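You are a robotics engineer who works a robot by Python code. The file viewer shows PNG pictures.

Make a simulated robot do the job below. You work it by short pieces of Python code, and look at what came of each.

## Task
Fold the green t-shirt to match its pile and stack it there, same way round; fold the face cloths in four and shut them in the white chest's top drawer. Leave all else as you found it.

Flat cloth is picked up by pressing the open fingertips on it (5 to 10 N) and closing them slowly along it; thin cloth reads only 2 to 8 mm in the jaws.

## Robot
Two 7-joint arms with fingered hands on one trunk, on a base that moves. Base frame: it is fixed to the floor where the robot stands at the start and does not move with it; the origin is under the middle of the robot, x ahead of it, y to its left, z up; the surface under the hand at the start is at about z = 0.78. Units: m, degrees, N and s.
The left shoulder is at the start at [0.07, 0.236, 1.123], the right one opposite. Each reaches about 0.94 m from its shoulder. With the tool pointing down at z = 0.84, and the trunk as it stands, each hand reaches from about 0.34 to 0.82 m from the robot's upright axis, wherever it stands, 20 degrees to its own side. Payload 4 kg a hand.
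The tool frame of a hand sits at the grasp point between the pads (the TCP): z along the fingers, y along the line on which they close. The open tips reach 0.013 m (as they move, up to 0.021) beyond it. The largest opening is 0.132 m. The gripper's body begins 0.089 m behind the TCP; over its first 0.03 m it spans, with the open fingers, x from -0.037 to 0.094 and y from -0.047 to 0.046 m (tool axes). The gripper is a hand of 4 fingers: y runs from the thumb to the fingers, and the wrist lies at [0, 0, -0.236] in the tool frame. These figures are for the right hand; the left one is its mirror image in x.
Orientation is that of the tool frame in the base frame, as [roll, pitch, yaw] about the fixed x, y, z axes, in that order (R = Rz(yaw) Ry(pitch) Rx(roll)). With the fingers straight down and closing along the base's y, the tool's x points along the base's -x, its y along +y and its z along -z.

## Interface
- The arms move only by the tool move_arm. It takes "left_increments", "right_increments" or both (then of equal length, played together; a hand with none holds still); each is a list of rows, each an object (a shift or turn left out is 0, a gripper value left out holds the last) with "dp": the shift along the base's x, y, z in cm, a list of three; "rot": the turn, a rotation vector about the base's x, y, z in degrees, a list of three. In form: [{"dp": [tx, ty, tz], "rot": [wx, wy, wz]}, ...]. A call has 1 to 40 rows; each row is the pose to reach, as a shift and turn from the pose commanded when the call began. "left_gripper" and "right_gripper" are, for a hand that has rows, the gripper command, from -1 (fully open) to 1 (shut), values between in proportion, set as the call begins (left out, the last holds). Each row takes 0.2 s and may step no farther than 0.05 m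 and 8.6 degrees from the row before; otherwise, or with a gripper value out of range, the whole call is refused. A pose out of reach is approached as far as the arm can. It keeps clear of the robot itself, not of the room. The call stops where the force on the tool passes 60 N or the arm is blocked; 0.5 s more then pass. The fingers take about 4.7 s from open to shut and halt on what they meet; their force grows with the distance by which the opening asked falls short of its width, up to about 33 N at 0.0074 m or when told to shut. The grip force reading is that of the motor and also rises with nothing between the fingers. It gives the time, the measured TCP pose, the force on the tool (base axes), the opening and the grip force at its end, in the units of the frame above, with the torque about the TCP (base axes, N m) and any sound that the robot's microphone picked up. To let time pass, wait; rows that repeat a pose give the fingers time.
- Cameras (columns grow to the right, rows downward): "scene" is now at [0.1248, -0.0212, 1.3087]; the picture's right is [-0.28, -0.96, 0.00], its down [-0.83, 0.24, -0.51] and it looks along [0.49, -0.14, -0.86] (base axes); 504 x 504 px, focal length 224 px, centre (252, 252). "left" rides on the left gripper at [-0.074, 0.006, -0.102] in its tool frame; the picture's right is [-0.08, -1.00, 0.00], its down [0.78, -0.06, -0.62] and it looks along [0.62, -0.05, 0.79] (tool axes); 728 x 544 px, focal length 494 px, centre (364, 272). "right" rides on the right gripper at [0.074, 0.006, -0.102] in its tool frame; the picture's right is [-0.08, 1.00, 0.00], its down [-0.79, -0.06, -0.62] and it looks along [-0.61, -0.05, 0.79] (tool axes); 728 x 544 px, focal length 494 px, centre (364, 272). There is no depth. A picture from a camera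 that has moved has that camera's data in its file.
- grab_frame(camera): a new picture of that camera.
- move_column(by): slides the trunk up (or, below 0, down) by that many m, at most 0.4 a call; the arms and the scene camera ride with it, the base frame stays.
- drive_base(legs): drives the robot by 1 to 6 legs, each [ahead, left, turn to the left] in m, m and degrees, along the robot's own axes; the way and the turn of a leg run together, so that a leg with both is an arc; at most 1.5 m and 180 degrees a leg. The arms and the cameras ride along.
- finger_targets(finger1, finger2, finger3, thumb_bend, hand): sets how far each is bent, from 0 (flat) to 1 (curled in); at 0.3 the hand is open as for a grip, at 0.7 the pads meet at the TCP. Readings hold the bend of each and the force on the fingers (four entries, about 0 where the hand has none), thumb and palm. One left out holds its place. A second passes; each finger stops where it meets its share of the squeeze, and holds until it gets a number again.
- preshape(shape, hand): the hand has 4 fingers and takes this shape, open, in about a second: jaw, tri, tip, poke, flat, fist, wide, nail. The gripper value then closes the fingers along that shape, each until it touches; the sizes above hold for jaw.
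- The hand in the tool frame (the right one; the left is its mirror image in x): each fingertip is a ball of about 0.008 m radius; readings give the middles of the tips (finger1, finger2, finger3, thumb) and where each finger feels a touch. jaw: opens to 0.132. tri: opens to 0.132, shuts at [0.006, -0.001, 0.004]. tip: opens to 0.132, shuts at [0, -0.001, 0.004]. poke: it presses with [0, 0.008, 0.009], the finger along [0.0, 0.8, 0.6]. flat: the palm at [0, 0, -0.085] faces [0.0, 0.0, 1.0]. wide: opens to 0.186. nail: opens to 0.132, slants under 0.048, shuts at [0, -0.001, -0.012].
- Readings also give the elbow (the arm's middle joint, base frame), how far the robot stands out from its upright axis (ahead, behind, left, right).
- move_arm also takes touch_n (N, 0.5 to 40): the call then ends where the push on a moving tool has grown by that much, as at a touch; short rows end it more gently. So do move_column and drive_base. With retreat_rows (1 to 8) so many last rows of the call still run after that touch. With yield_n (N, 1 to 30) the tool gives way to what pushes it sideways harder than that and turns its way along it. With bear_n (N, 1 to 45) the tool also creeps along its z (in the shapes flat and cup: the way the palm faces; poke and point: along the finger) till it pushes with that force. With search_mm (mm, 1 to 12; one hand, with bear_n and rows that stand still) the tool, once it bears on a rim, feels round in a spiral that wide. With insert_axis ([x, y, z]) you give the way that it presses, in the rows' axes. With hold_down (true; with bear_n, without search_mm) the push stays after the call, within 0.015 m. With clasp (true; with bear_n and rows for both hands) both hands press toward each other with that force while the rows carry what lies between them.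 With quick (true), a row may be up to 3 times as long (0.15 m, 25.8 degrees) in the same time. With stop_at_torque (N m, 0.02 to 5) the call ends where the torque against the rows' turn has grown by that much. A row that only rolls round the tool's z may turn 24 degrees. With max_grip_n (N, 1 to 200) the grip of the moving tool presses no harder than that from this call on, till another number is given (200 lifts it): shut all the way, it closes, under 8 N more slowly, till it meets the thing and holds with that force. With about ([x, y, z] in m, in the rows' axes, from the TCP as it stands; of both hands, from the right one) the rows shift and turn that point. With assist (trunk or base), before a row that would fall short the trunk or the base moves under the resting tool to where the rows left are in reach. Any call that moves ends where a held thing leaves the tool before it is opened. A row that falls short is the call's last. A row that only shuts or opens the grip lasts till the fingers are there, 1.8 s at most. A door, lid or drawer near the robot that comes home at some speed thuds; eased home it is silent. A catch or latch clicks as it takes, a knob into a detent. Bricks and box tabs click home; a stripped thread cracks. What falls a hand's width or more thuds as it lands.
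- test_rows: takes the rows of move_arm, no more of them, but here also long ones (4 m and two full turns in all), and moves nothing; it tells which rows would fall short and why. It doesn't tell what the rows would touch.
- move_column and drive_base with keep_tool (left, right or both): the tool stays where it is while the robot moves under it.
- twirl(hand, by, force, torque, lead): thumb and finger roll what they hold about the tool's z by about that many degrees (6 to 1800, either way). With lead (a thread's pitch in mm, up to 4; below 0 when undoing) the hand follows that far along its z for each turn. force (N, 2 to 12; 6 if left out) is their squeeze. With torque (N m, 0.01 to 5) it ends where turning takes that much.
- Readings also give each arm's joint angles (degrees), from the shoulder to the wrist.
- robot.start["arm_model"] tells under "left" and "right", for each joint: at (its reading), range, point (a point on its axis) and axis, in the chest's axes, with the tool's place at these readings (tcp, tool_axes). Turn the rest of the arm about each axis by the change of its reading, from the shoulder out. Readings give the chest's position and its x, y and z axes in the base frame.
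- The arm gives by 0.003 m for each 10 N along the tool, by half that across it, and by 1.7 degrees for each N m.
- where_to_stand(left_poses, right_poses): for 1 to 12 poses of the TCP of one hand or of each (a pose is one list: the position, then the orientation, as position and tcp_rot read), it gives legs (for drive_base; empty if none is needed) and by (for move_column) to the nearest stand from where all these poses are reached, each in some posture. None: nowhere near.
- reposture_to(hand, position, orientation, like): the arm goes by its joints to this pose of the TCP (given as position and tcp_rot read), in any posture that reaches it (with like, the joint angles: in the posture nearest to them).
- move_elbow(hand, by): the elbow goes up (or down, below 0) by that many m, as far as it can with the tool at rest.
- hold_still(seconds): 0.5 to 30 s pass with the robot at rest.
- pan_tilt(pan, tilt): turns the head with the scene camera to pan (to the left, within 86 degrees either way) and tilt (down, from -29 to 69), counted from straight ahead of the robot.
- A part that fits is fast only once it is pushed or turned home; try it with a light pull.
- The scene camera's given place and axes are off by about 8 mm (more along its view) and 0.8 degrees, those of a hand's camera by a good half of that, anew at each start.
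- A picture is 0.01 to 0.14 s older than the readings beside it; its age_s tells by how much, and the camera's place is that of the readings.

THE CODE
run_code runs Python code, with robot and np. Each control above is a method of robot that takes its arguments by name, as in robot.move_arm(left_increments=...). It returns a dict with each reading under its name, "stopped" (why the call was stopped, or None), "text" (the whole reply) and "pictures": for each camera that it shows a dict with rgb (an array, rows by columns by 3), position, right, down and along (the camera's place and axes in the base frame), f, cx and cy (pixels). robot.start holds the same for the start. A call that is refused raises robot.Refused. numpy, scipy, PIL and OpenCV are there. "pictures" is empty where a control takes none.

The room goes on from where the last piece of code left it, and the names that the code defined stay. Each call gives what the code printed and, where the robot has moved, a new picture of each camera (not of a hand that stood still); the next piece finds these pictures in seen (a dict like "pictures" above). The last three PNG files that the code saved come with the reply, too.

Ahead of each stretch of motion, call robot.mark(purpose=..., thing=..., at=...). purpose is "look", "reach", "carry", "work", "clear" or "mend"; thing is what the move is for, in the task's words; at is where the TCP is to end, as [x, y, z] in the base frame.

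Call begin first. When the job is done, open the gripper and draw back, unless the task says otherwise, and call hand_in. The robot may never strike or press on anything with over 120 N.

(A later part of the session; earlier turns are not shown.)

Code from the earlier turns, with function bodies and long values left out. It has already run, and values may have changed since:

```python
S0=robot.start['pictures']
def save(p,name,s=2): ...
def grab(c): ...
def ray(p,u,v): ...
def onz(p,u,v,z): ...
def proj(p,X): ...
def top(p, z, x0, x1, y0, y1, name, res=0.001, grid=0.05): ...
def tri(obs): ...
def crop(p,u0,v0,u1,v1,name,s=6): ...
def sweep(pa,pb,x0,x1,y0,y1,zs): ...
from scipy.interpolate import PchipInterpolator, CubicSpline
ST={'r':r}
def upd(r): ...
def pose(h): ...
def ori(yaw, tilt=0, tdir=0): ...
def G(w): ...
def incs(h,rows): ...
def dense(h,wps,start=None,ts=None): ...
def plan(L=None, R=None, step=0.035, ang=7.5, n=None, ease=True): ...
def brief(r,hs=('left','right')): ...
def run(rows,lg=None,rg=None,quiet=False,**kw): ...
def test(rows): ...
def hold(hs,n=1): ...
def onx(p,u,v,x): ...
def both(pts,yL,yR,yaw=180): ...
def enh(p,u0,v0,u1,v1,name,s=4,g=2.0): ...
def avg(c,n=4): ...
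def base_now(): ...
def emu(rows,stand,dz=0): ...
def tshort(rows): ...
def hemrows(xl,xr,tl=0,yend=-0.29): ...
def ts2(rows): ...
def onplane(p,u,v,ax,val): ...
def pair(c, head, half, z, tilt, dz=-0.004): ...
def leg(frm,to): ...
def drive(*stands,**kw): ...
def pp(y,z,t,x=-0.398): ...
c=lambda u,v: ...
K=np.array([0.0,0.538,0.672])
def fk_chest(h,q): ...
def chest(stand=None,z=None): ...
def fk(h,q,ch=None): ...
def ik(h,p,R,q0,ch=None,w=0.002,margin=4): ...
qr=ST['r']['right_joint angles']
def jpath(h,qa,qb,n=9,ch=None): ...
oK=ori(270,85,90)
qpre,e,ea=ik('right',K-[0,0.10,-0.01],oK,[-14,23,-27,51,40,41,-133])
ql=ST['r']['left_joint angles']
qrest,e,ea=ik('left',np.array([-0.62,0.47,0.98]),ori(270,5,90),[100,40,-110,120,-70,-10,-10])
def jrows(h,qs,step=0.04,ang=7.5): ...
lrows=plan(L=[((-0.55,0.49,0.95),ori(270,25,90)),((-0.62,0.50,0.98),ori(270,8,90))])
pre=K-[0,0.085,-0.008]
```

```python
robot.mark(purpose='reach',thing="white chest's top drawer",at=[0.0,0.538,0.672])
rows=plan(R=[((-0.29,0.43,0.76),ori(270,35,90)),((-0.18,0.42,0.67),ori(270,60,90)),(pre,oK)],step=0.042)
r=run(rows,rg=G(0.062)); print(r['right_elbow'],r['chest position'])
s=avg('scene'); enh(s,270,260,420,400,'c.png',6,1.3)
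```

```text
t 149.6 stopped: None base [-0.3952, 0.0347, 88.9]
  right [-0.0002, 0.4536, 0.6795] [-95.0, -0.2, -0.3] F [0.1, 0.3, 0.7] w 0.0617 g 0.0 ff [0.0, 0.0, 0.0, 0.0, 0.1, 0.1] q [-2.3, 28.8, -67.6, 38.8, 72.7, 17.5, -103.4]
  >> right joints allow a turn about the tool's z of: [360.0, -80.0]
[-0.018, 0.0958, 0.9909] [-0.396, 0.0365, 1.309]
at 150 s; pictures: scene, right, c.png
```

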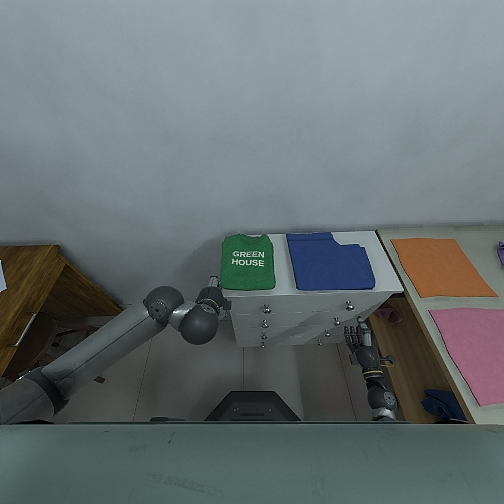

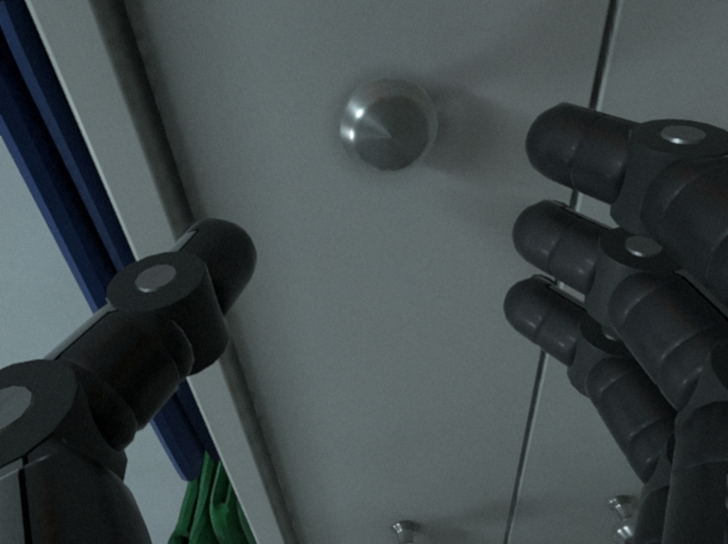

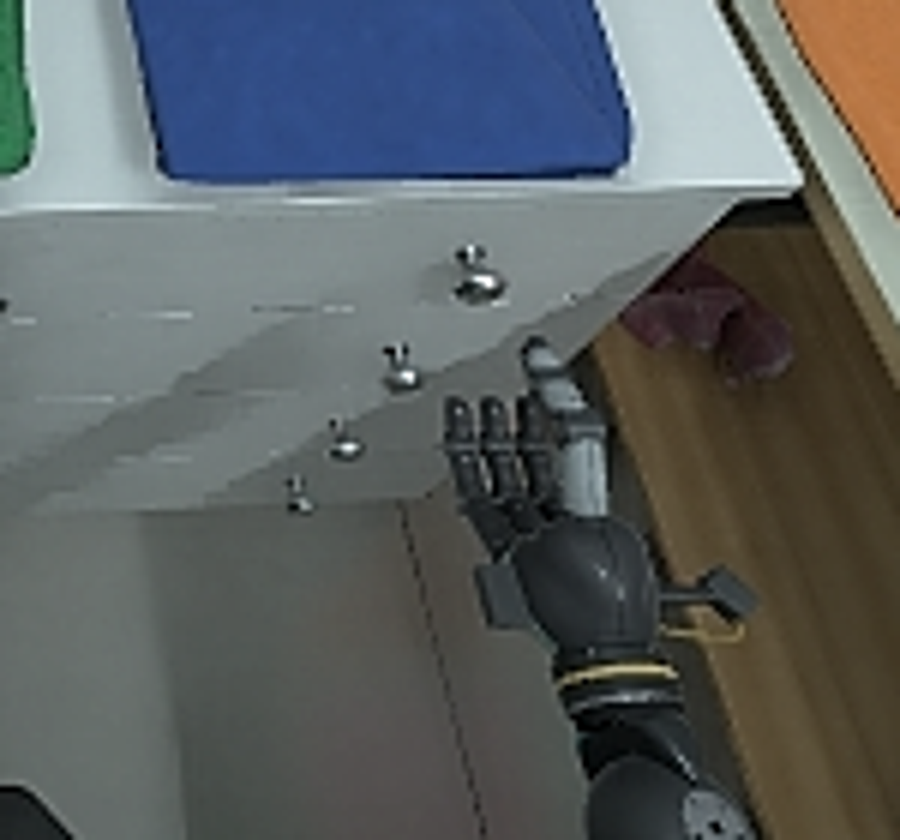

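```python
sr=seen['right']
kh=tri([(sr,388,124),(s,270+480/6,260+285/6)]); print(kh.round(4))
for y in (0.52,0.525,0.53):
    print(y,onplane(sr,388,124,1,y).round(4),'diam',np.linalg.norm(onplane(sr,338,126,1,y)-onplane(sr,438,122,1,y)).round(4),'scene',onplane(s,270+480/6,260+285/6,1,y).round(3))
print('left knob from here',onplane(sr,404,527,1,0.548).round(3),'seam z',onplane(sr,606,50,1,0.552).round(3),'top underside',onplane(sr,150,100,1,0.552).round(3))
```

```text
[0.0024 0.5338 0.6638]
0.52 [0.0062 0.52   0.6642] diam 0.0355 scene [-0.012  0.52   0.698]
0.525 [0.0042 0.525  0.6637] diam 0.0366 scene [-0.006  0.525  0.686]
0.53 [0.0023 0.53   0.6632] diam 0.0376 scene [-0.001  0.53   0.675]
left knob from here [-0.353  0.548  0.664] seam z [0.014 0.552 0.572] top underside [0.014 0.552 0.754]
at 150 s; pictures: none, as the robot has not moved
```

```python
oK=ori(270,88,90)
r=run(plan(R=[((0.002,0.49,0.666),oK),((0.002,0.525,0.664),oK)],step=0.025),quiet=True)
r=run({'right':[((0.002,y,0.664),oK) for y in np.arange(0.529,0.556,0.004)]},touch_n=2)
```

```text
t 152.6 stopped: stopped in row 5 (right hand): the force on the tool changed by as much as was asked; the commanded pose now lies on the row's line, as far along as the tool got base [-0.3952, 0.0347, 88.9]
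  right [0.0015, 0.5363, 0.6635] [-91.9, 0.0, 0.1] F [0.2, -0.5, 0.3] w 0.062 g 0.0 ff [0.0, 0.1, 0.0, 0.0, 0.7, 0.0] q [8.4, 12.9, -28.9, 15.6, 46.6, 54.4, -121.5]
  >> right joints allow a turn about the tool's z of: [360.0, -50.0]
  >> stopped in row 5 (right hand): the force on the tool changed by as much as was asked; the commanded pose now lies on the row's line, as far along as the tool got
at 153 s; pictures: scene, right
```

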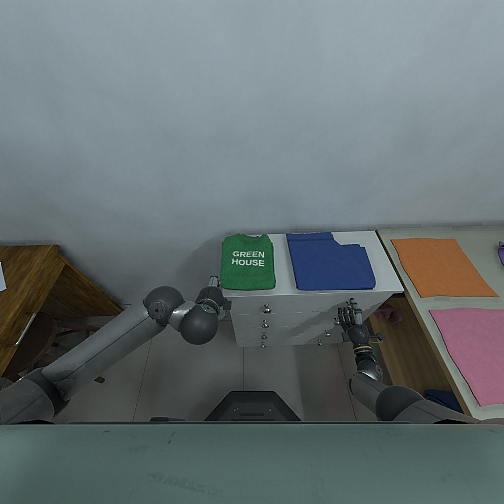

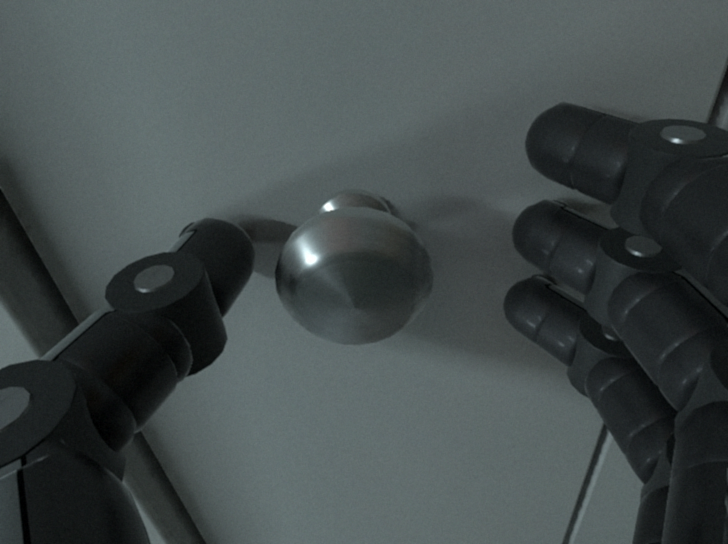

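```python
k=onplane(seen['right'],354,276,1,0.523); print(k.round(4))
p0=np.array([k[0],0.534,k[2]])
r=run({'right':[(p0,oK)]*2},rg=1,max_grip_n=25); print(r['right_fingertips'])
robot.mark(purpose='work',thing="white chest's top drawer",at=[0.003,0.33,0.667])
p0,o0=pose('right')
d=np.cumsum([0.004,0.008,0.012]+[0.016]*7)
r=run({'right':[(p0+np.array([0.01*x,-x,0]),o0) for x in d]},yield_n=6)
s=grab('scene'); enh(s,200,240,430,400,'c.png',5,1.3)
```

```text
[0.0043 0.523  0.6652]
t 154.1 stopped: None base [-0.3952, 0.0347, 88.9]
  right [0.0052, 0.5339, 0.6654] [-91.9, 0.1, 0.1] F [-0.5, 0.4, 0.7] w 0.032 g 0.0 ff [0.0, 0.1, 0.0, 0.1, 0.4, 0.0] q [7.0, 14.3, -30.9, 18.4, 48.0, 52.0, -120.0]
  >> right joints allow a turn about the tool's z of: [360.0, -50.0]
[[0.0223, 0.0206, 0.0047], [-0.0001, 0.0207, 0.0055], [-0.0228, 0.0216, 0.0058], [-0.0003, -0.0301, 0.0034]]
t 156.6 stopped: None base [-0.3952, 0.0347, 88.9]
  right [0.0063, 0.3973, 0.6652] [-91.9, 0.2, 0.0] F [0.0, 0.3, 0.7] w 0.0 g 0.0 ff [0.1, 0.1, 0.1, 0.1, 0.1, 0.1] q [-9.4, 17.8, -35.7, 28.5, 66.1, 49.4, -107.9]
  >> right joints allow a turn about the tool's z of: [360.0, -70.0]
at 157 s; pictures: scene, right, c.png
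```

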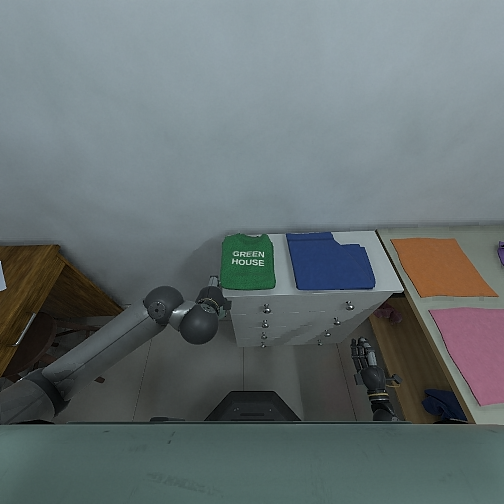

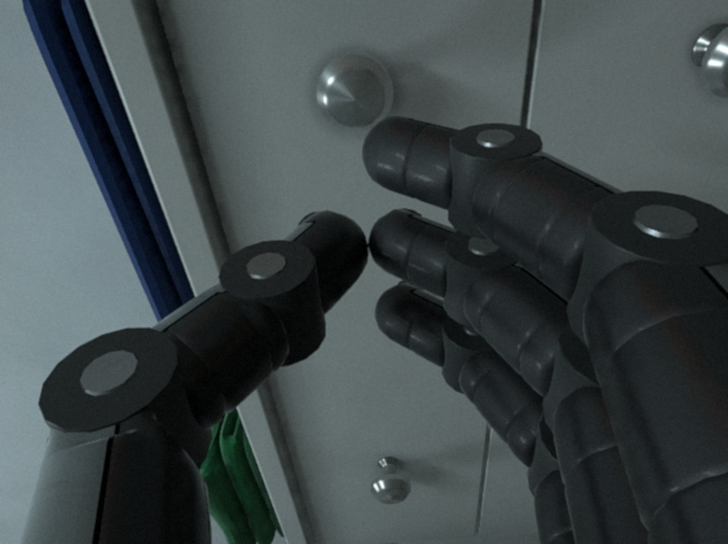

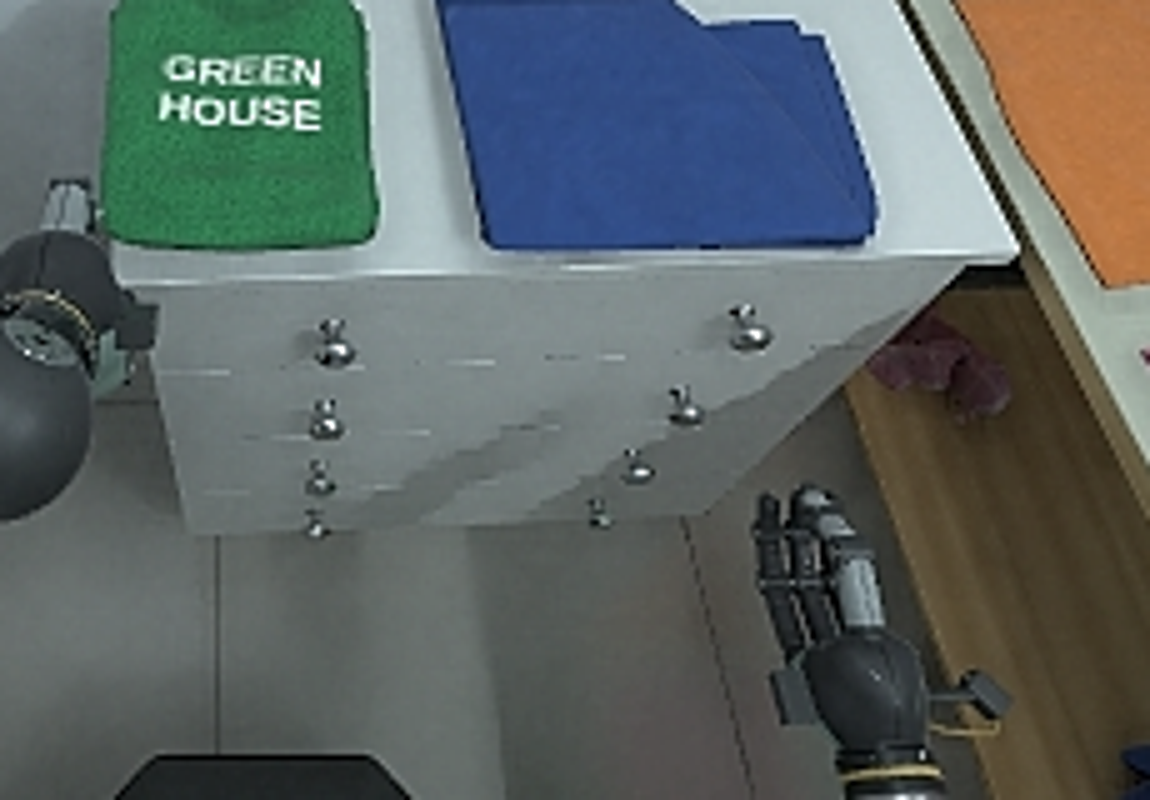

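```python
robot.mark(purpose='mend',thing="white chest's top drawer",at=[0.004,0.534,0.665])
ys=[0.405,0.418,0.432,0.446,0.46,0.473,0.485,0.495,0.505,0.515,0.524,0.530,0.5335]
r=run({'right':[((0.004,y,0.6655),oK) for y in ys]},rg=G(0.058))
if r['right_width']>0.05 and not r['stopped']:
    r=run(hold(('right',),1),rg=1,max_grip_n=30)
    for i in range(3):
        if r['right_grasp_force']>20: break
        r=upd(robot.hold_still(seconds=0.6)); brief(r,('right',))
    print(r['right_fingertips'])
```

```text
t 159.6 stopped: None base [-0.3952, 0.0347, 88.9]
  right [0.0045, 0.5339, 0.6653] [-92.0, -0.4, 0.1] F [-0.2, 0.4, 0.4] w 0.0568 g 0.0 ff [0.1, 0.0, 0.0, 0.0, 0.1, 0.1] q [7.0, 14.3, -31.5, 18.4, 48.7, 51.5, -119.8]
  >> right joints allow a turn about the tool's z of: [360.0, -50.0]
t 162.7 stopped: None base [-0.3952, 0.0348, 88.9]
  right [0.0039, 0.538, 0.6696] [-91.6, -0.5, 0.1] F [-0.3, 5.0, 10.6] w 0.0168 g 30.2 ff [0.5, 11.3, 5.0, 0.1, 23.3, 0.0] q [7.2, 14.4, -32.0, 18.6, 49.1, 51.1, -119.5]
  >> right joints allow a turn about the tool's z of: [360.0, -50.0]
[[0.0226, -0.0066, -0.0017], [-0.0003, 0.0144, 0.005], [-0.0228, -0.002, 0.0013], [-0.0008, -0.0209, 0.0013]]
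at 163 s; pictures: scene, right
```

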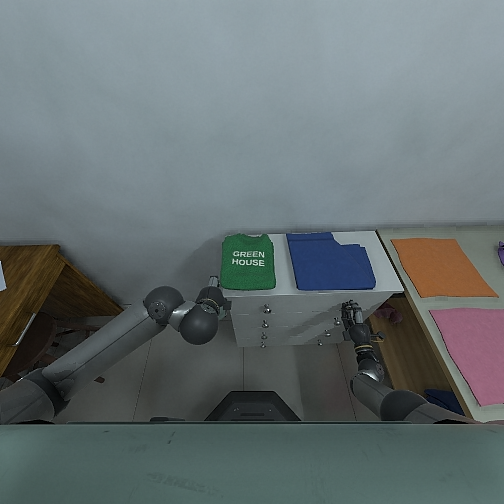

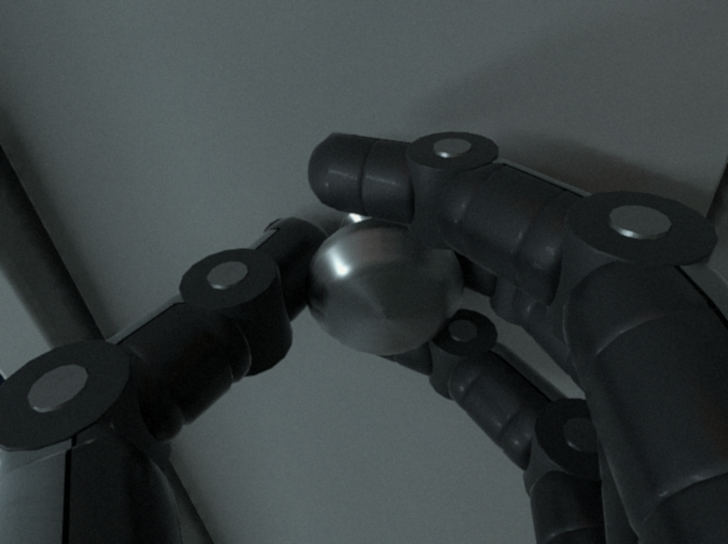

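```python
robot.mark(purpose='work',thing="white chest's top drawer",at=[0.004,0.34,0.668])
d=np.cumsum([0.3,0.6,1.0]+[1.5]*9+[1.0,0.6])
r=upd(robot.move_arm(right_increments=[{'dp':[0.008*x,-x,0.4]} for x in d],yield_n=8)); brief(r,('right',))
s=grab('scene'); enh(s,200,240,430,400,'c.png',5,1.3)
```

```text
t 165.9 stopped: None base [-0.3952, 0.0347, 88.9]
  right [0.0059, 0.3728, 0.6723] [-92.2, -0.2, 0.0] F [0.5, 17.6, 4.8] w 0.0129 g 29.9 ff [1.0, 14.1, 7.2, 0.0, 24.2, 0.0] q [-12.4, 20.0, -41.2, 31.4, 72.1, 44.3, -104.5]
  >> right joints allow a turn about the tool's z of: [360.0, -80.0]
at 166 s; pictures: scene, right, c.png
```

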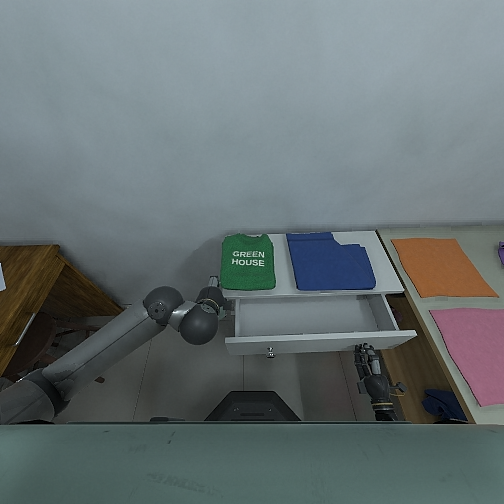

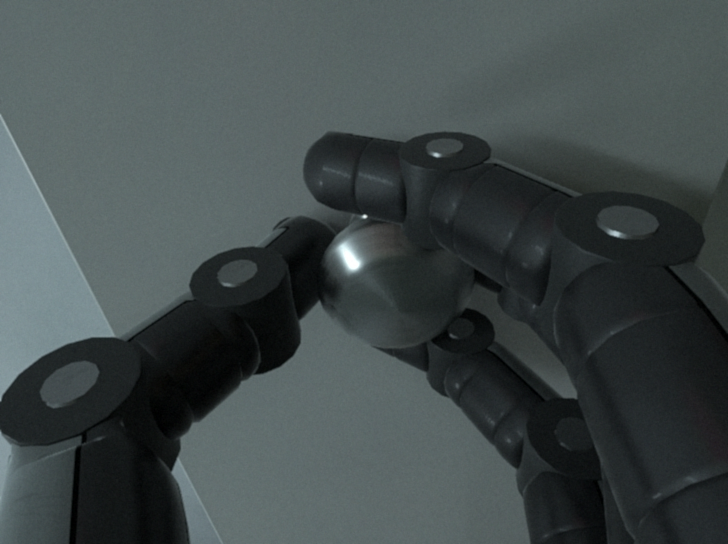

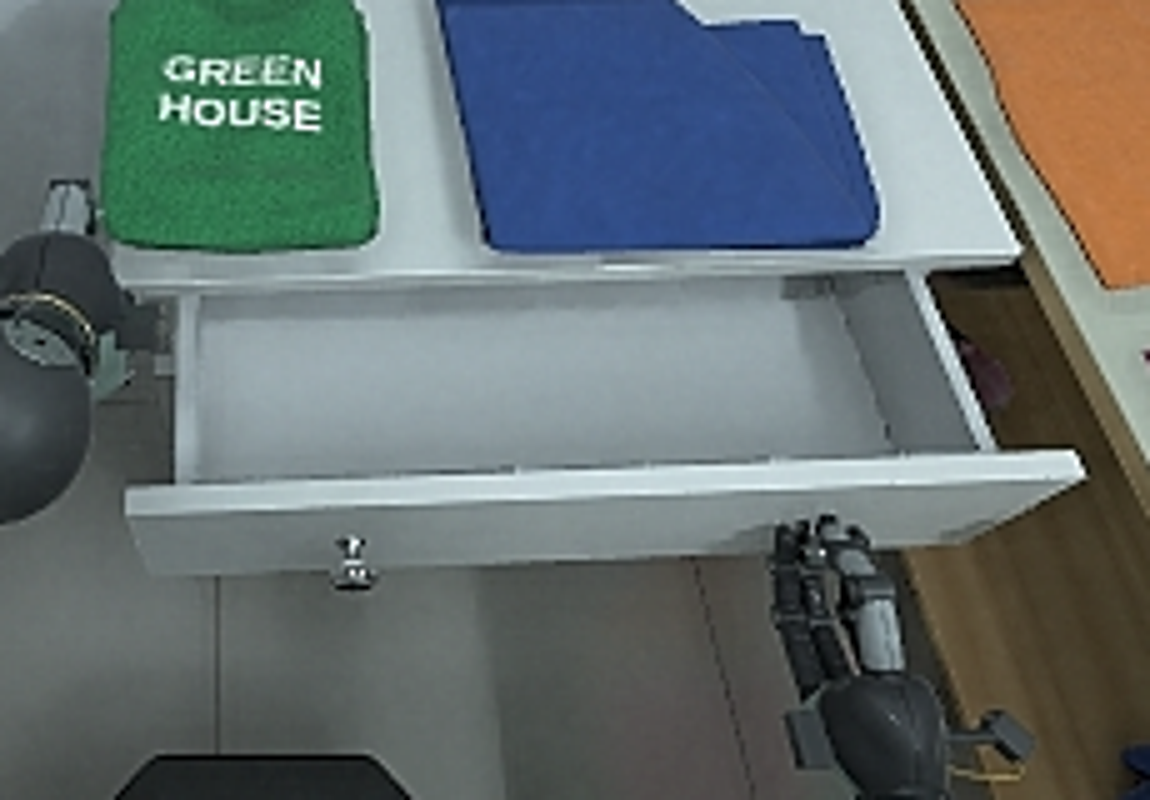

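```python
r=upd(robot.move_arm(right_increments=[{'dp':[0.008*x,-x,0]} for x in np.arange(0.4,5.3,0.4)],touch_n=8)); brief(r,('right',))
s=avg('scene'); enh(s,200,240,430,400,'c.png',5,1.3)
```

```text
t 168.2 stopped: stopped in row 9 (right hand): the force on the tool changed by as much as was asked; the commanded pose now lies on the row's line, as far along as the tool got base [-0.3952, 0.0342, 88.8]
  right [0.0063, 0.3488, 0.6721] [-92.4, -0.2, -0.1] F [-0.3, 5.1, 4.3] w 0.0129 g 30.5 ff [1.0, 19.8, 7.3, 0.0, 23.0, 0.0] q [-16.8, 20.3, -35.9, 36.3, 68.4, 47.9, -109.0]
  >> right joints allow a turn about the tool's z of: [360.0, -80.0]
  >> stopped in row 9 (right hand): the force on the tool changed by as much as was asked; the commanded pose now lies on the row's line, as far along as the tool got
at 168 s; pictures: scene, right, c.png
```

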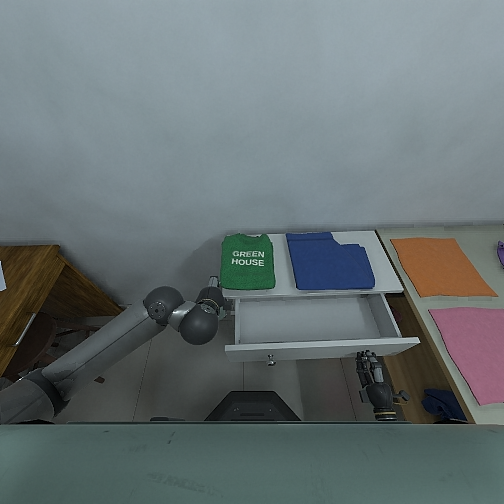

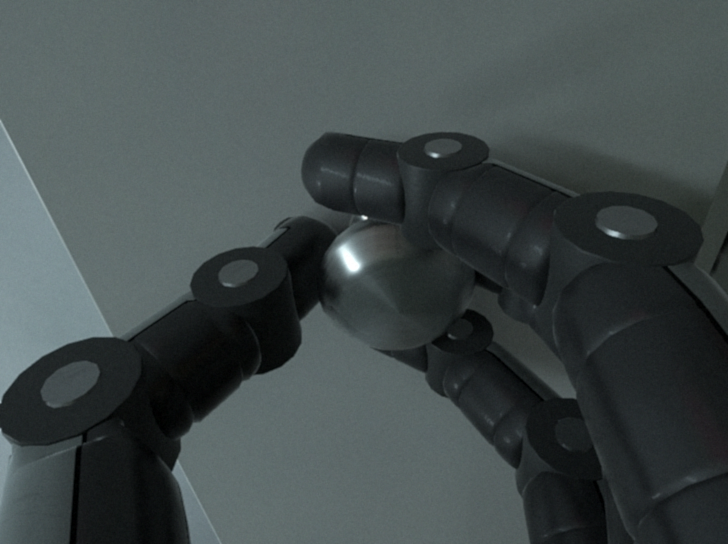

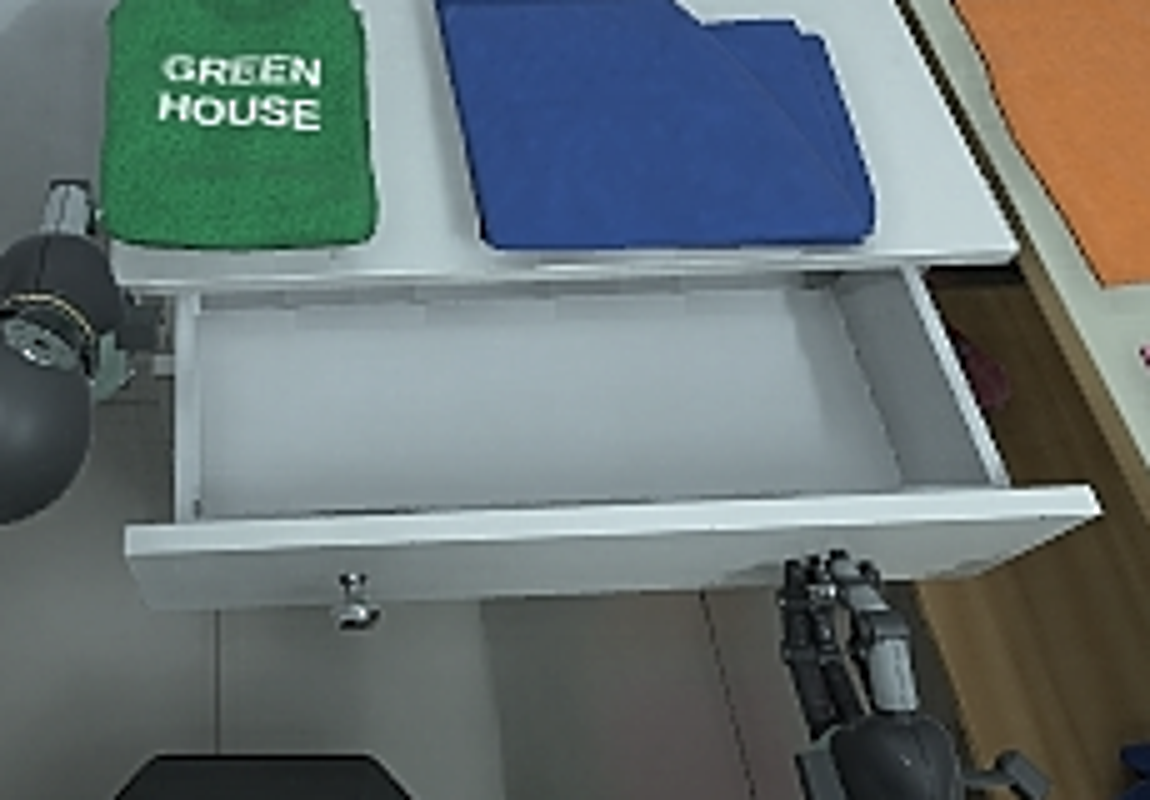

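```python
c=lambda u,v:(200+u/5,240+v/5)
PD=s
print('front top outer',onz(s,*c(127,556),0.752).round(3),onz(s,*c(1100,513),0.752).round(3),'inner',onz(s,*c(127,527),0.752).round(3),onz(s,*c(1090,488),0.752).round(3))
print('chest top edge',onz(s,*c(300,284),0.767).round(3),onz(s,*c(1015,255),0.767).round(3))
for zt in (0.735,0.72,0.70):
    xr=onz(s,*c(993,483),zt)[0]; xl=onz(s,*c(194,520),zt)[0]
    print(zt,'walls',round(xl,3),round(xr,3),'floor',onplane(s,*c(900,485),0,xr).round(3),onplane(s,*c(836,292),0,xr).round(3))
for x in (0.1,0.0,-0.1): print('column',x,onplane(S0['left'],322,411,0,x).round(3),onplane(S0['left'],472,415,0,x).round(3))
print('base front',onz(s,235,391,0.25).round(3),onz(s,274,391,0.25).round(3),onz(s,205,420,0.25).round(3))
S1=(-0.10,0.11,20)
ch=chest(S1)
qL1,e,ea=ik('left',np.array([0.42,0.44,0.97]),ori(180),[100,25,-115,100,-65,0,0],ch); print(qL1.round(0),e,ea)
qR1,e,ea=ik('right',np.array([0.42,0.17,0.97]),ori(180),[100,25,-115,100,-65,0,0],ch); print(qR1.round(0),e,ea)
jpath('left',ST['r']['left_joint angles'],qL1)
q0,e,ea=ik('right',np.array([0.0,0.29,0.68]),oK,ST['r']['right_joint angles']); print(q0.round(0))
jpath('right',q0,qR1,11)
```

```text
front top outer [-0.475  0.356  0.752] [0.155 0.371 0.752] inner [-0.476  0.374  0.752] [0.156 0.386 0.752]
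chest top edge [-0.358  0.536  0.767] [0.169 0.549 0.767]
0.735 walls -0.434 0.104 floor [0.104 0.429 0.623] [0.104 0.587 0.632]
0.72 walls -0.434 0.114 floor [0.114 0.434 0.606] [0.114 0.595 0.615]
0.7 walls -0.435 0.127 floor [0.127 0.441 0.583] [0.127 0.606 0.593]
column 0.1 [0.1   0.111 0.72 ] [ 0.1   -0.052  0.717]
column 0.0 [0.    0.114 0.647] [ 0.    -0.086  0.645]
column -0.1 [-0.1    0.116  0.575] [-0.1   -0.12   0.572]
base front [-0.473  0.301  0.25 ] [-0.286  0.298  0.25 ] [-0.605  0.193  0.25 ]
[ 106.   16. -125.   79.  -63.   21.  -47.] 6.722062544736885e-06 0.0035993810056361973
[ 103.   26. -113.  102.  -71.    8.    4.] 7.551127280666586e-07 0.0002890639655042851
  0.00 tcp [-0.49   0.486  0.902] z [ 0.    0.67 -0.74] cam [-0.58  0.42  0.98] wrist [-0.49  0.33  1.08] elbow [-0.79  0.22  1.02]
  0.12 tcp [-0.42   0.492  0.888] z [ 0.19  0.59 -0.79] cam [-0.53  0.45  0.96] wrist [-0.46  0.35  1.07] elbow [-0.77  0.27  1.04]
  0.25 tcp [-0.371  0.49   0.875] z [ 0.3   0.47 -0.83] cam [-0.48  0.48  0.95] wrist [-0.44  0.38  1.07] elbow [-0.76  0.32  1.07]
  0.38 tcp [-0.349  0.489  0.862] z [ 0.34  0.34 -0.88] cam [-0.46  0.5   0.94] wrist [-0.43  0.41  1.07] elbow [-0.75  0.36  1.1 ]
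  0.50 tcp [-0.352  0.497  0.852] z [ 0.31  0.22 -0.92] cam [-0.46  0.52  0.93] wrist [-0.43  0.44  1.07] elbow [-0.74  0.4   1.15]
  0.62 tcp [-0.376  0.518  0.852] z [ 0.24  0.13 -0.96] cam [-0.47  0.56  0.94] wrist [-0.43  0.49  1.08] elbow [-0.72  0.43  1.21]
  0.75 tcp [-0.416  0.552  0.868] z [ 0.15  0.06 -0.99] cam [-0.51  0.59  0.96] wrist [-0.45  0.54  1.1 ] elbow [-0.71  0.44  1.26]
  0.88 tcp [-0.465  0.595  0.906] z [ 0.06  0.02 -1.  ] cam [-0.55  0.63  1.  ] wrist [-0.48  0.59  1.14] elbow [-0.71  0.45  1.33]
  1.00 tcp [-0.517  0.639  0.969] z [-0. -0. -1.] cam [-0.6   0.67  1.07] wrist [-0.52  0.64  1.21] elbow [-0.7   0.44  1.39]
[ -23.   18.  -31.   37.   72.   54. -107.]
  0.00 tcp [-0.    0.29  0.68] z [ 0.    1.   -0.03] cam [0.09 0.19 0.68] wrist [0.   0.05 0.69] elbow [-0.07 -0.01  0.99]
  0.10 tcp [-0.08   0.442  0.693] z [-0.14  0.99  0.06] cam [0.01 0.36 0.65] wrist [-0.05  0.21  0.68] elbow [-0.07  0.06  0.98]
  0.20 tcp [-0.183  0.566  0.742] z [-0.33  0.94  0.13] cam [-0.1   0.5   0.66] wrist [-0.11  0.35  0.71] elbow [-0.06  0.13  0.98]
  0.30 tcp [-0.296  0.647  0.814] z [-0.55  0.82  0.18] cam [-0.22  0.6   0.72] wrist [-0.17  0.45  0.77] elbow [-0.06  0.2   0.99]
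  0.40 tcp [-0.405  0.675  0.886] z [-0.76  0.62  0.16] cam [-0.33  0.64  0.78] wrist [-0.22  0.53  0.85] elbow [-0.06  0.26  1.02]
  0.50 tcp [-0.49   0.658  0.939] z [-0.92  0.38  0.05] cam [-0.4   0.63  0.84] wrist [-0.27  0.57  0.93] elbow [-0.05  0.32  1.06]
  0.60 tcp [-0.537  0.616  0.963] z [-0.98  0.14 -0.15] cam [-0.43  0.6   0.89] wrist [-0.31  0.58  1.  ] elbow [-0.05  0.36  1.11]
  0.70 tcp [-0.534  0.571  0.959] z [-0.9  -0.04 -0.42] cam [-0.41  0.56  0.92] wrist [-0.32  0.58  1.06] elbow [-0.04  0.4   1.17]
  0.80 tcp [-0.482  0.541  0.944] z [-0.7  -0.13 -0.71] cam [-0.35  0.54  0.95] wrist [-0.32  0.57  1.11] elbow [-0.04  0.42  1.24]
  0.90 tcp [-0.387  0.534  0.94 ] z [-0.38 -0.1  -0.92] cam [-0.27  0.52  1.  ] wrist [-0.3   0.56  1.16] elbow [-0.03  0.42  1.3 ]
  1.00 tcp [-0.265  0.542  0.969] z [-0. -0. -1.] cam [-0.18  0.51  1.07] wrist [-0.26  0.54  1.21] elbow [-0.03  0.41  1.37]
at 168 s; pictures: none, as the robot has not moved
```

```python
robot.mark(purpose='clear',thing="white chest's top drawer",at=[-0.08,0.36,0.94])
r=upd(robot.move_arm(right_increments=[{'dp':[0,0.1,-0.2]}],right_gripper=G(0.056)))
if r['right_width']<0.05: r=upd(robot.hold_still(seconds=0.5))
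brief(r,('right',))
rows=plan(R=[((0.005,0.30,0.672),oK),((0.0,0.285,0.74),ori(270,80,90)),((-0.03,0.31,0.85),ori(270,62,90)),((-0.08,0.37,0.95),ori(270,40,90))],step=0.035)
t=ts2(rows); print(t)
for S in ((-0.11,0.15,15),(-0.13,0.17,10),(-0.12,0.15,22)):
    ch=chest(S); out=[]
    for h,p,o in (('left',(0.457,0.447,0.80),ori(180)),('right',(0.457,0.218,0.80),ori(180)),('left',(0.235,0.447,0.81),ori(180,20,0)),('right',(0.235,0.218,0.81),ori(180,20,0))):
        q,e,ea=ik(h,np.array(p),o,[90,25,-115,100,-65,0,0],ch); out.append((q.round(0).astype(int).tolist(),round(float(e),3)))
    print(S,out)
if 'every row' in t and r['right_width']>0.048: r=run(rows); print(r['right_elbow'])
```

```text
t 169.4 stopped: None base [-0.3952, 0.0347, 88.9]
  right [0.0053, 0.3477, 0.6684] [-92.4, -0.2, 0.0] F [-0.2, -0.6, 0.1] w 0.0366 g 0.1 ff [0.0, 0.0, 0.0, 0.0, 0.6, 0.0] q [-16.2, 19.0, -34.0, 34.2, 67.9, 50.3, -108.9]
right hand would fall short: row 10, 11, 12 (row 10: joint 4 at its end (1 is at the shoulder); short by 0.022 m and 4.0 degrees
(-0.11, 0.15, 15) [([88, 7, -135, 58, -48, 20, -46], 0.0), ([84, 10, -120, 70, -58, 5, -13], 0.0), ([87, 46, -133, 124, -36, -41, -43], 0.0), ([80, -2, -123, 113, -78, -36, 46], 0.0)]
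(-0.13, 0.17, 10) [([88, 11, -134, 58, -49, 20, -44], 0.0), ([84, 3, -123, 60, -57, 11, -18], 0.0), ([87, 47, -133, 124, -37, -42, -38], 0.0), ([81, 0, -123, 112, -75, -37, 36], 0.0)]
(-0.12, 0.15, 22) [([84, -8, -143, 40, -46, 33, -48], 0.0), ([85, 21, -120, 76, -58, 3, -10], 0.0), ([88, 36, -131, 118, -38, -36, -43], 0.0), ([81, 4, -125, 117, -78, -37, 51], 0.0)]
at 169 s; pictures: scene, right
```

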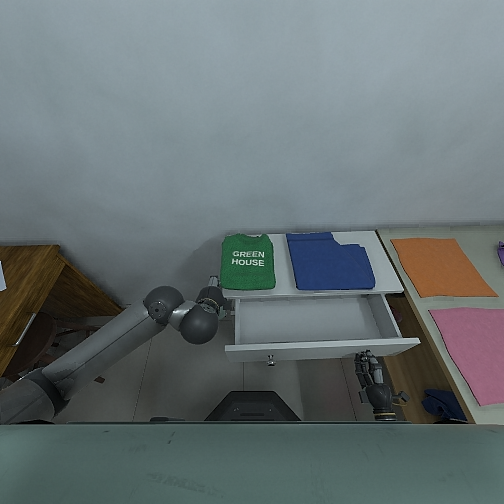

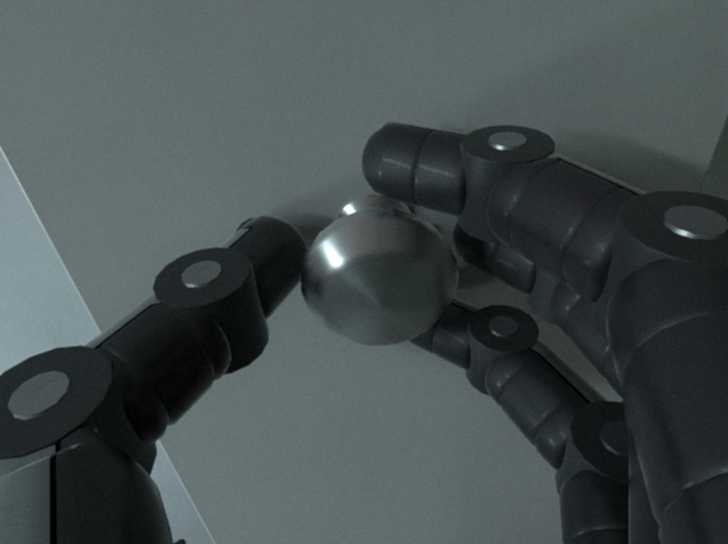

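```python
def still(hs,n=1,lg=None,rg=None,quiet=False,**kw):
    a={h+'_increments':[{'dp':[0,0,0]}]*n for h in hs}
    if lg is not None: a['left_gripper']=lg
    if rg is not None: a['right_gripper']=rg
    r=upd(robot.move_arm(**a,**kw))
    if not quiet: brief(r,hs)
    return r
r=still(('right',),rg=G(0.056))
ok=False
for W in ([((0.005,0.30,0.672),oK),((0.0,0.29,0.73),ori(270,78,90)),((-0.01,0.33,0.82),ori(270,60,90)),((-0.04,0.43,0.90),ori(270,42,90))],
          [((0.005,0.30,0.672),oK),((0.0,0.29,0.73),ori(270,80,90)),((0.0,0.35,0.83),ori(270,70,90)),((-0.02,0.47,0.91),ori(270,55,90))]):
    rows=plan(R=W,step=0.035); t=ts2(rows); print(t)
    if 'every row' in t: ok=True; break
if ok and r['right_width']>0.048: r=run(rows); print(r['right_elbow'])
```

```text
t 170.2 stopped: None base [-0.3952, 0.0347, 88.9]
  right [0.0054, 0.3478, 0.6688] [-92.3, -0.2, 0.0] F [-0.3, -0.2, 0.6] w 0.0663 g 0.0 ff [0.0, 0.1, 0.0, 0.0, 0.4, 0.1] q [-16.2, 19.0, -33.9, 34.1, 67.9, 50.4, -108.9]
  >> right joints allow a turn about the tool's z of: [360.0, -70.0]
every row is in reach
t 173.5 stopped: None base [-0.3952, 0.0347, 88.9]
  right [-0.0391, 0.431, 0.8998] [-138.3, -0.1, -0.2] F [-0.1, 0.1, 0.6] w 0.0568 g 0.0 ff [0.0, 0.0, 0.1, 0.0, 0.0, 0.0] q [-25.0, 94.7, -33.5, 137.9, 14.7, -44.5, -97.4]
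  >> right joints allow a turn about the tool's z of: [270.0, -70.0]
[0.188, 0.121, 1.3081]
at 173 s; pictures: scene, right
```

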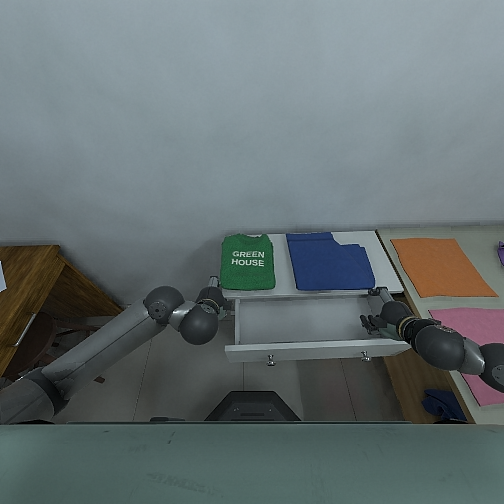

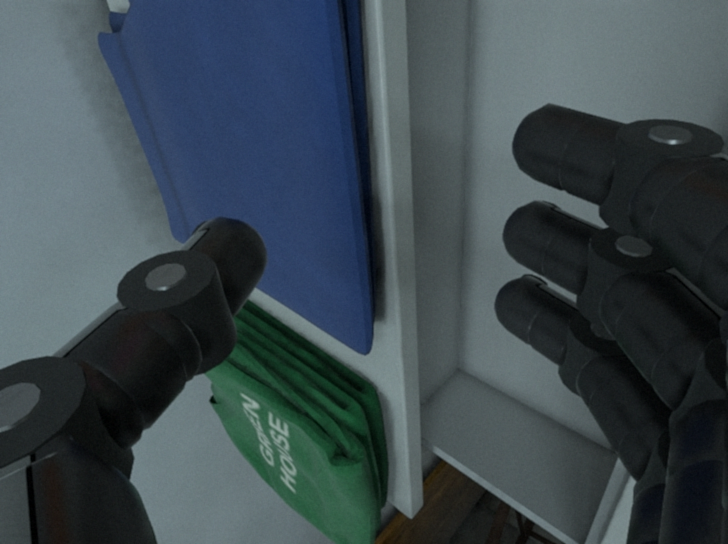

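```python
PRd=seen['right']
robot.mark(purpose='reach',thing='face cloths (pink)',at=[0.457,0.447,0.80])
r=drive((-0.12,0.155,12))
upd(robot.pan_tilt(pan=10,tilt=52))
s=avg('scene'); PT=s; top(s,0.783,0.15,0.92,-0.1,0.9,'t0.png',res=0.0008)
```

```text
legs [[0.289, -0.146, -76.9]]
t 177.3 stopped: None base [-0.1195, 0.1541, 12.0]
  left [0.3011, 0.3452, 0.8999] [-138.1, 0.1, -77.3] F [0.2, 0.5, -0.2] w 0.033 g 0.0 ff [0.0, 0.1, 0.1, 0.1, 0.0, 0.0] q [16.3, 31.0, -46.9, 129.0, -65.4, -90.4, -59.8]
  right [0.3447, -0.1071, 0.8999] [-138.3, -0.1, -77.2] F [0.4, 0.1, 0.1] w 0.0568 g 0.0 ff [0.1, 0.1, 0.0, 0.0, 0.1, 0.0] q [-25.1, 94.7, -33.5, 137.9, 14.8, -44.5, -97.5]
  >> cut short: leg 1
at 178 s; pictures: scene, right, left, t0.png
```

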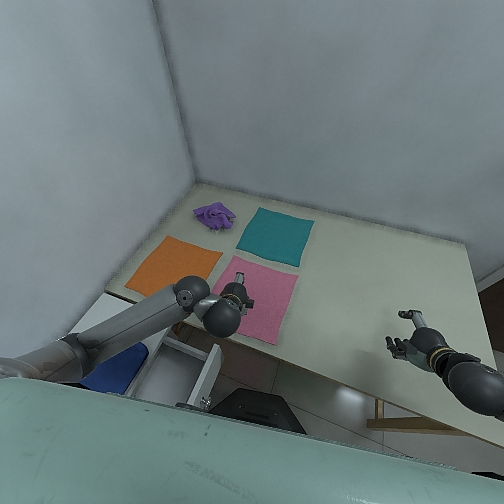

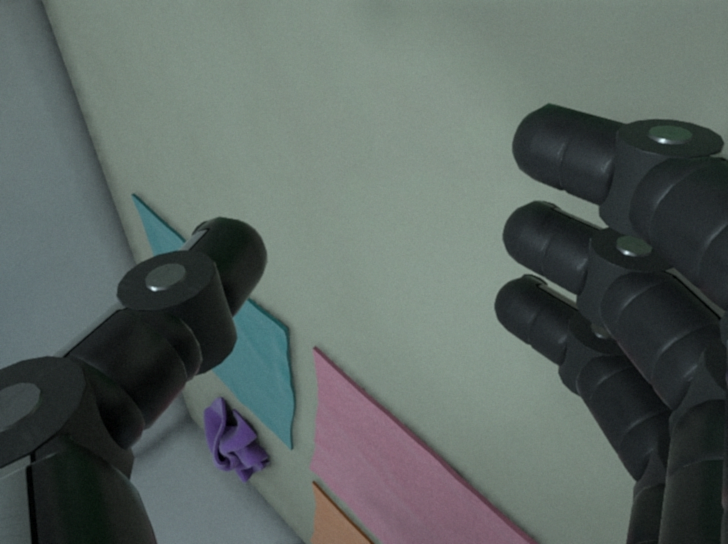

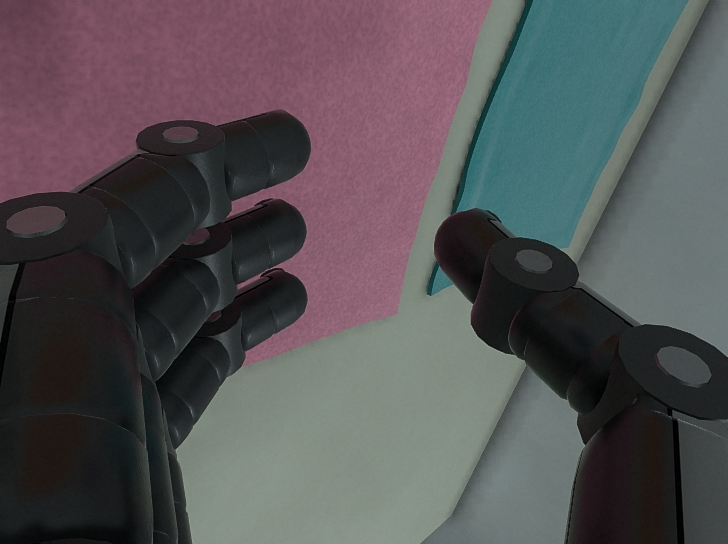

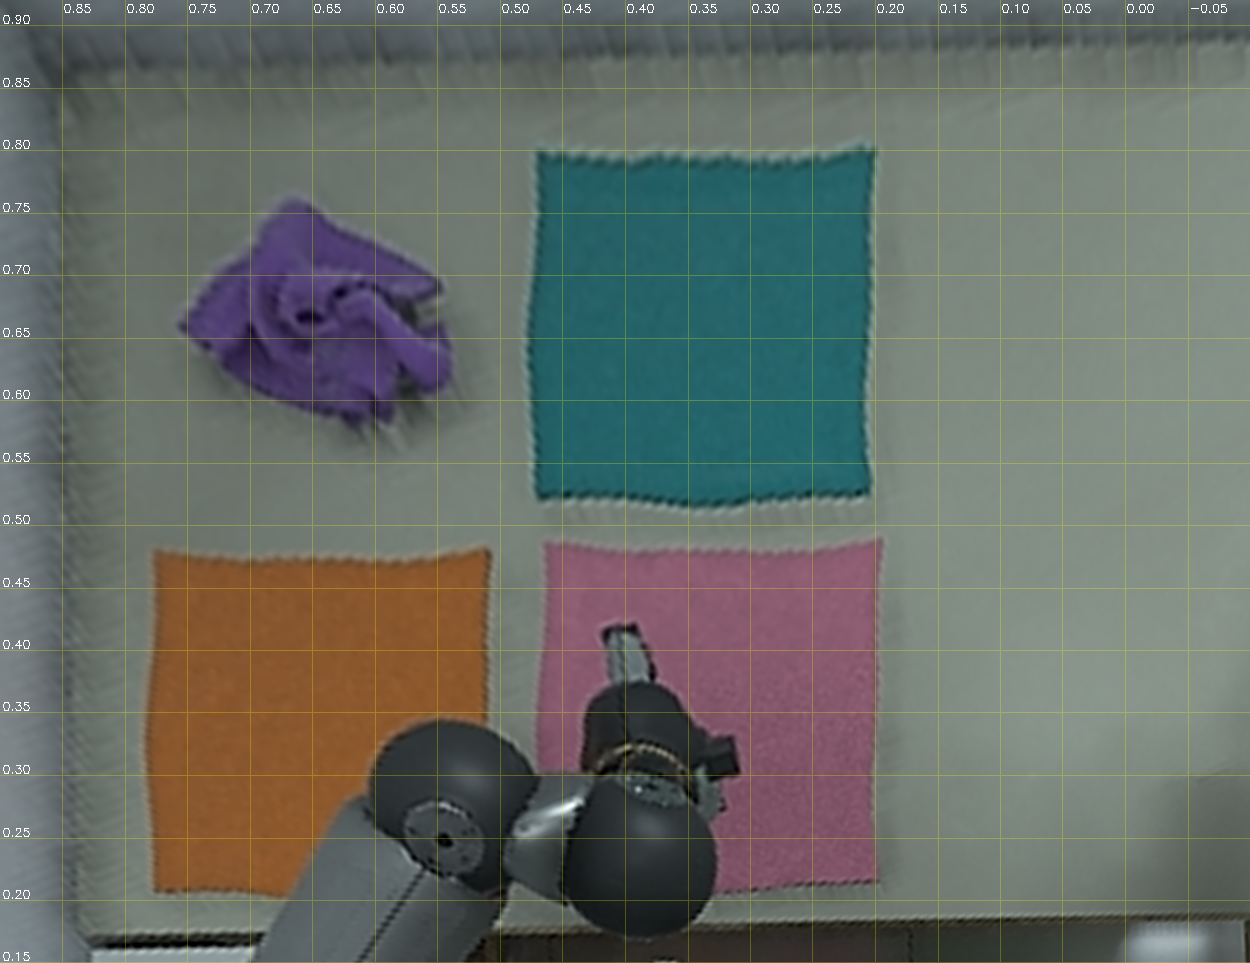

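```python
tL=np.array([0.465,0.444,0.87]); tR=np.array([0.467,0.216,0.87])
rows=plan(L=[((0.42,0.41,0.91),ori(185,22,5)),(tL,ori(180))],R=[((0.43,0.08,0.91),ori(185,20,5)),(tR,ori(180))],step=0.04)
print(ts2(rows))
qL1,e,ea=ik('left',tL+[0,0,0.03],ori(180),[95,18,-120,70,-58,10,-40]); print(qL1.round(0),e)
qR1,e,ea=ik('right',tR+[0,0,0.03],ori(180),[92,15,-115,78,-65,8,-15]); print(qR1.round(0),e)
jpath('left',ST['r']['left_joint angles'],qL1,7); jpath('right',ST['r']['right_joint angles'],qR1,7)
```

```text
every row is in reach
[  96.   16. -124.   66.  -62.   18.  -49.] 1.7635939306232855e-06
[  93.    9. -115.   71.  -67.   10.  -14.] 1.4128452926377504e-06
  0.00 tcp [0.299 0.344 0.902] z [ 0.65  0.15 -0.74] cam [0.21 0.42 0.98] wrist [0.14 0.31 1.08] elbow [-0.03  0.57  1.02]
  0.17 tcp [0.317 0.268 0.861] z [ 0.56 -0.07 -0.83] cam [0.26 0.36 0.94] wrist [0.19 0.28 1.06] elbow [0.04 0.57 1.04]
  0.33 tcp [0.323 0.231 0.825] z [ 0.4  -0.18 -0.9 ] cam [0.3  0.34 0.9 ] wrist [0.23 0.27 1.04] elbow [0.1  0.57 1.08]
  0.50 tcp [0.334 0.239 0.798] z [ 0.23 -0.19 -0.95] cam [0.33 0.34 0.88] wrist [0.28 0.28 1.02] elbow [0.15 0.56 1.13]
  0.67 tcp [0.361 0.286 0.793] z [ 0.1  -0.13 -0.99] cam [0.37 0.39 0.88] wrist [0.34 0.32 1.03] elbow [0.18 0.55 1.19]
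  0.83 tcp [0.408 0.36  0.824] z [ 0.02 -0.05 -1.  ] cam [0.42 0.45 0.92] wrist [0.4  0.37 1.06] elbow [0.21 0.55 1.25]
  1.00 tcp [0.465 0.444 0.9  ] z [ 0.  0. -1.] cam [0.46 0.53 1.  ] wrist [0.46 0.44 1.14] elbow [0.22 0.54 1.33]
  0.00 tcp [ 0.343 -0.108  0.902] z [ 0.65  0.15 -0.74] cam [ 0.3  -0.21  0.98] wrist [ 0.19 -0.14  1.08] elbow [ 0.09 -0.4   1.31]
  0.17 tcp [ 0.356 -0.071  0.838] z [ 0.58  0.27 -0.77] cam [ 0.31 -0.18  0.89] wrist [ 0.22 -0.13  1.02] elbow [ 0.08 -0.39  1.23]
  0.33 tcp [0.361 0.03  0.79 ] z [ 0.43  0.47 -0.77] cam [ 0.32 -0.09  0.82] wrist [ 0.26 -0.08  0.97] elbow [ 0.11 -0.35  1.15]
  0.50 tcp [0.356 0.149 0.774] z [ 0.2   0.61 -0.77] cam [0.34 0.02 0.8 ] wrist [0.31 0.   0.96] elbow [ 0.18 -0.28  1.12]
  0.67 tcp [0.353 0.229 0.783] z [-0.03  0.58 -0.82] cam [0.36 0.1  0.81] wrist [0.36 0.09 0.98] elbow [ 0.27 -0.2   1.14]
  0.83 tcp [0.385 0.246 0.814] z [-0.13  0.34 -0.93] cam [0.41 0.13 0.87] wrist [0.42 0.16 1.03] elbow [ 0.33 -0.11  1.21]
  1.00 tcp [0.467 0.216 0.9  ] z [ 0.  0. -1.] cam [0.47 0.13 1.  ] wrist [0.47 0.22 1.14] elbow [ 0.34 -0.02  1.31]
at 178 s; pictures: scene
```

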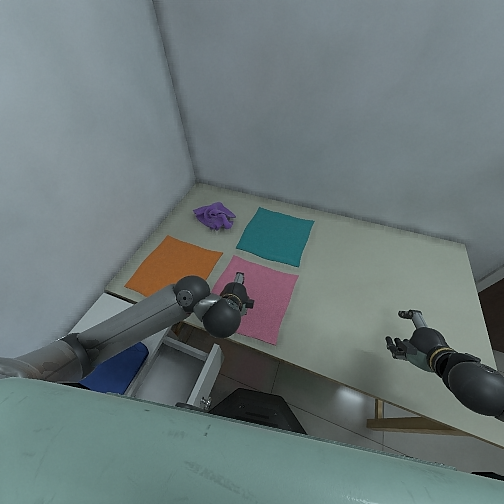

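```python
r=run(rows,lg=G(0.03),rg=G(0.03)); print(r['left_elbow'],r['right_elbow'])
sl,sr=seen_l,seen_r=grab('left'),grab('right')
top(sl,0.787,0.35,0.6,0.3,0.55,'t0.png',res=0.0003,grid=0.02); top(sr,0.782,0.35,0.6,0.12,0.37,'t1.png',res=0.0003,grid=0.02)
```

```text
t 183.1 stopped: None base [-0.1195, 0.154, 12.0]
  left [0.4654, 0.445, 0.8695] [179.9, 0.1, -89.9] F [0.1, -0.1, -0.4] w 0.0307 g 0.0 ff [0.0, 0.1, 0.0, 0.0, 0.0, 0.1] q [33.7, -7.6, 5.9, 72.3, -32.9, -108.1, -160.9]
  right [0.4668, 0.2175, 0.8707] [-180.0, 0.0, -89.8] F [0.3, 0.2, -0.1] w 0.0294 g 0.0 ff [0.0, 0.1, 0.1, 0.0, 0.1, 0.1] q [86.8, 9.7, -109.3, 69.0, -70.2, 3.8, -17.8]
  >> left joints allow a turn about the tool's z of: [50.0, -270.0]
  >> right joints allow a turn about the tool's z of: [200.0, -170.0]
[0.1209, 0.3998, 1.04] [0.34, -0.0221, 1.28]
at 183 s; pictures: scene, right, left, t0.png, t1.png
```

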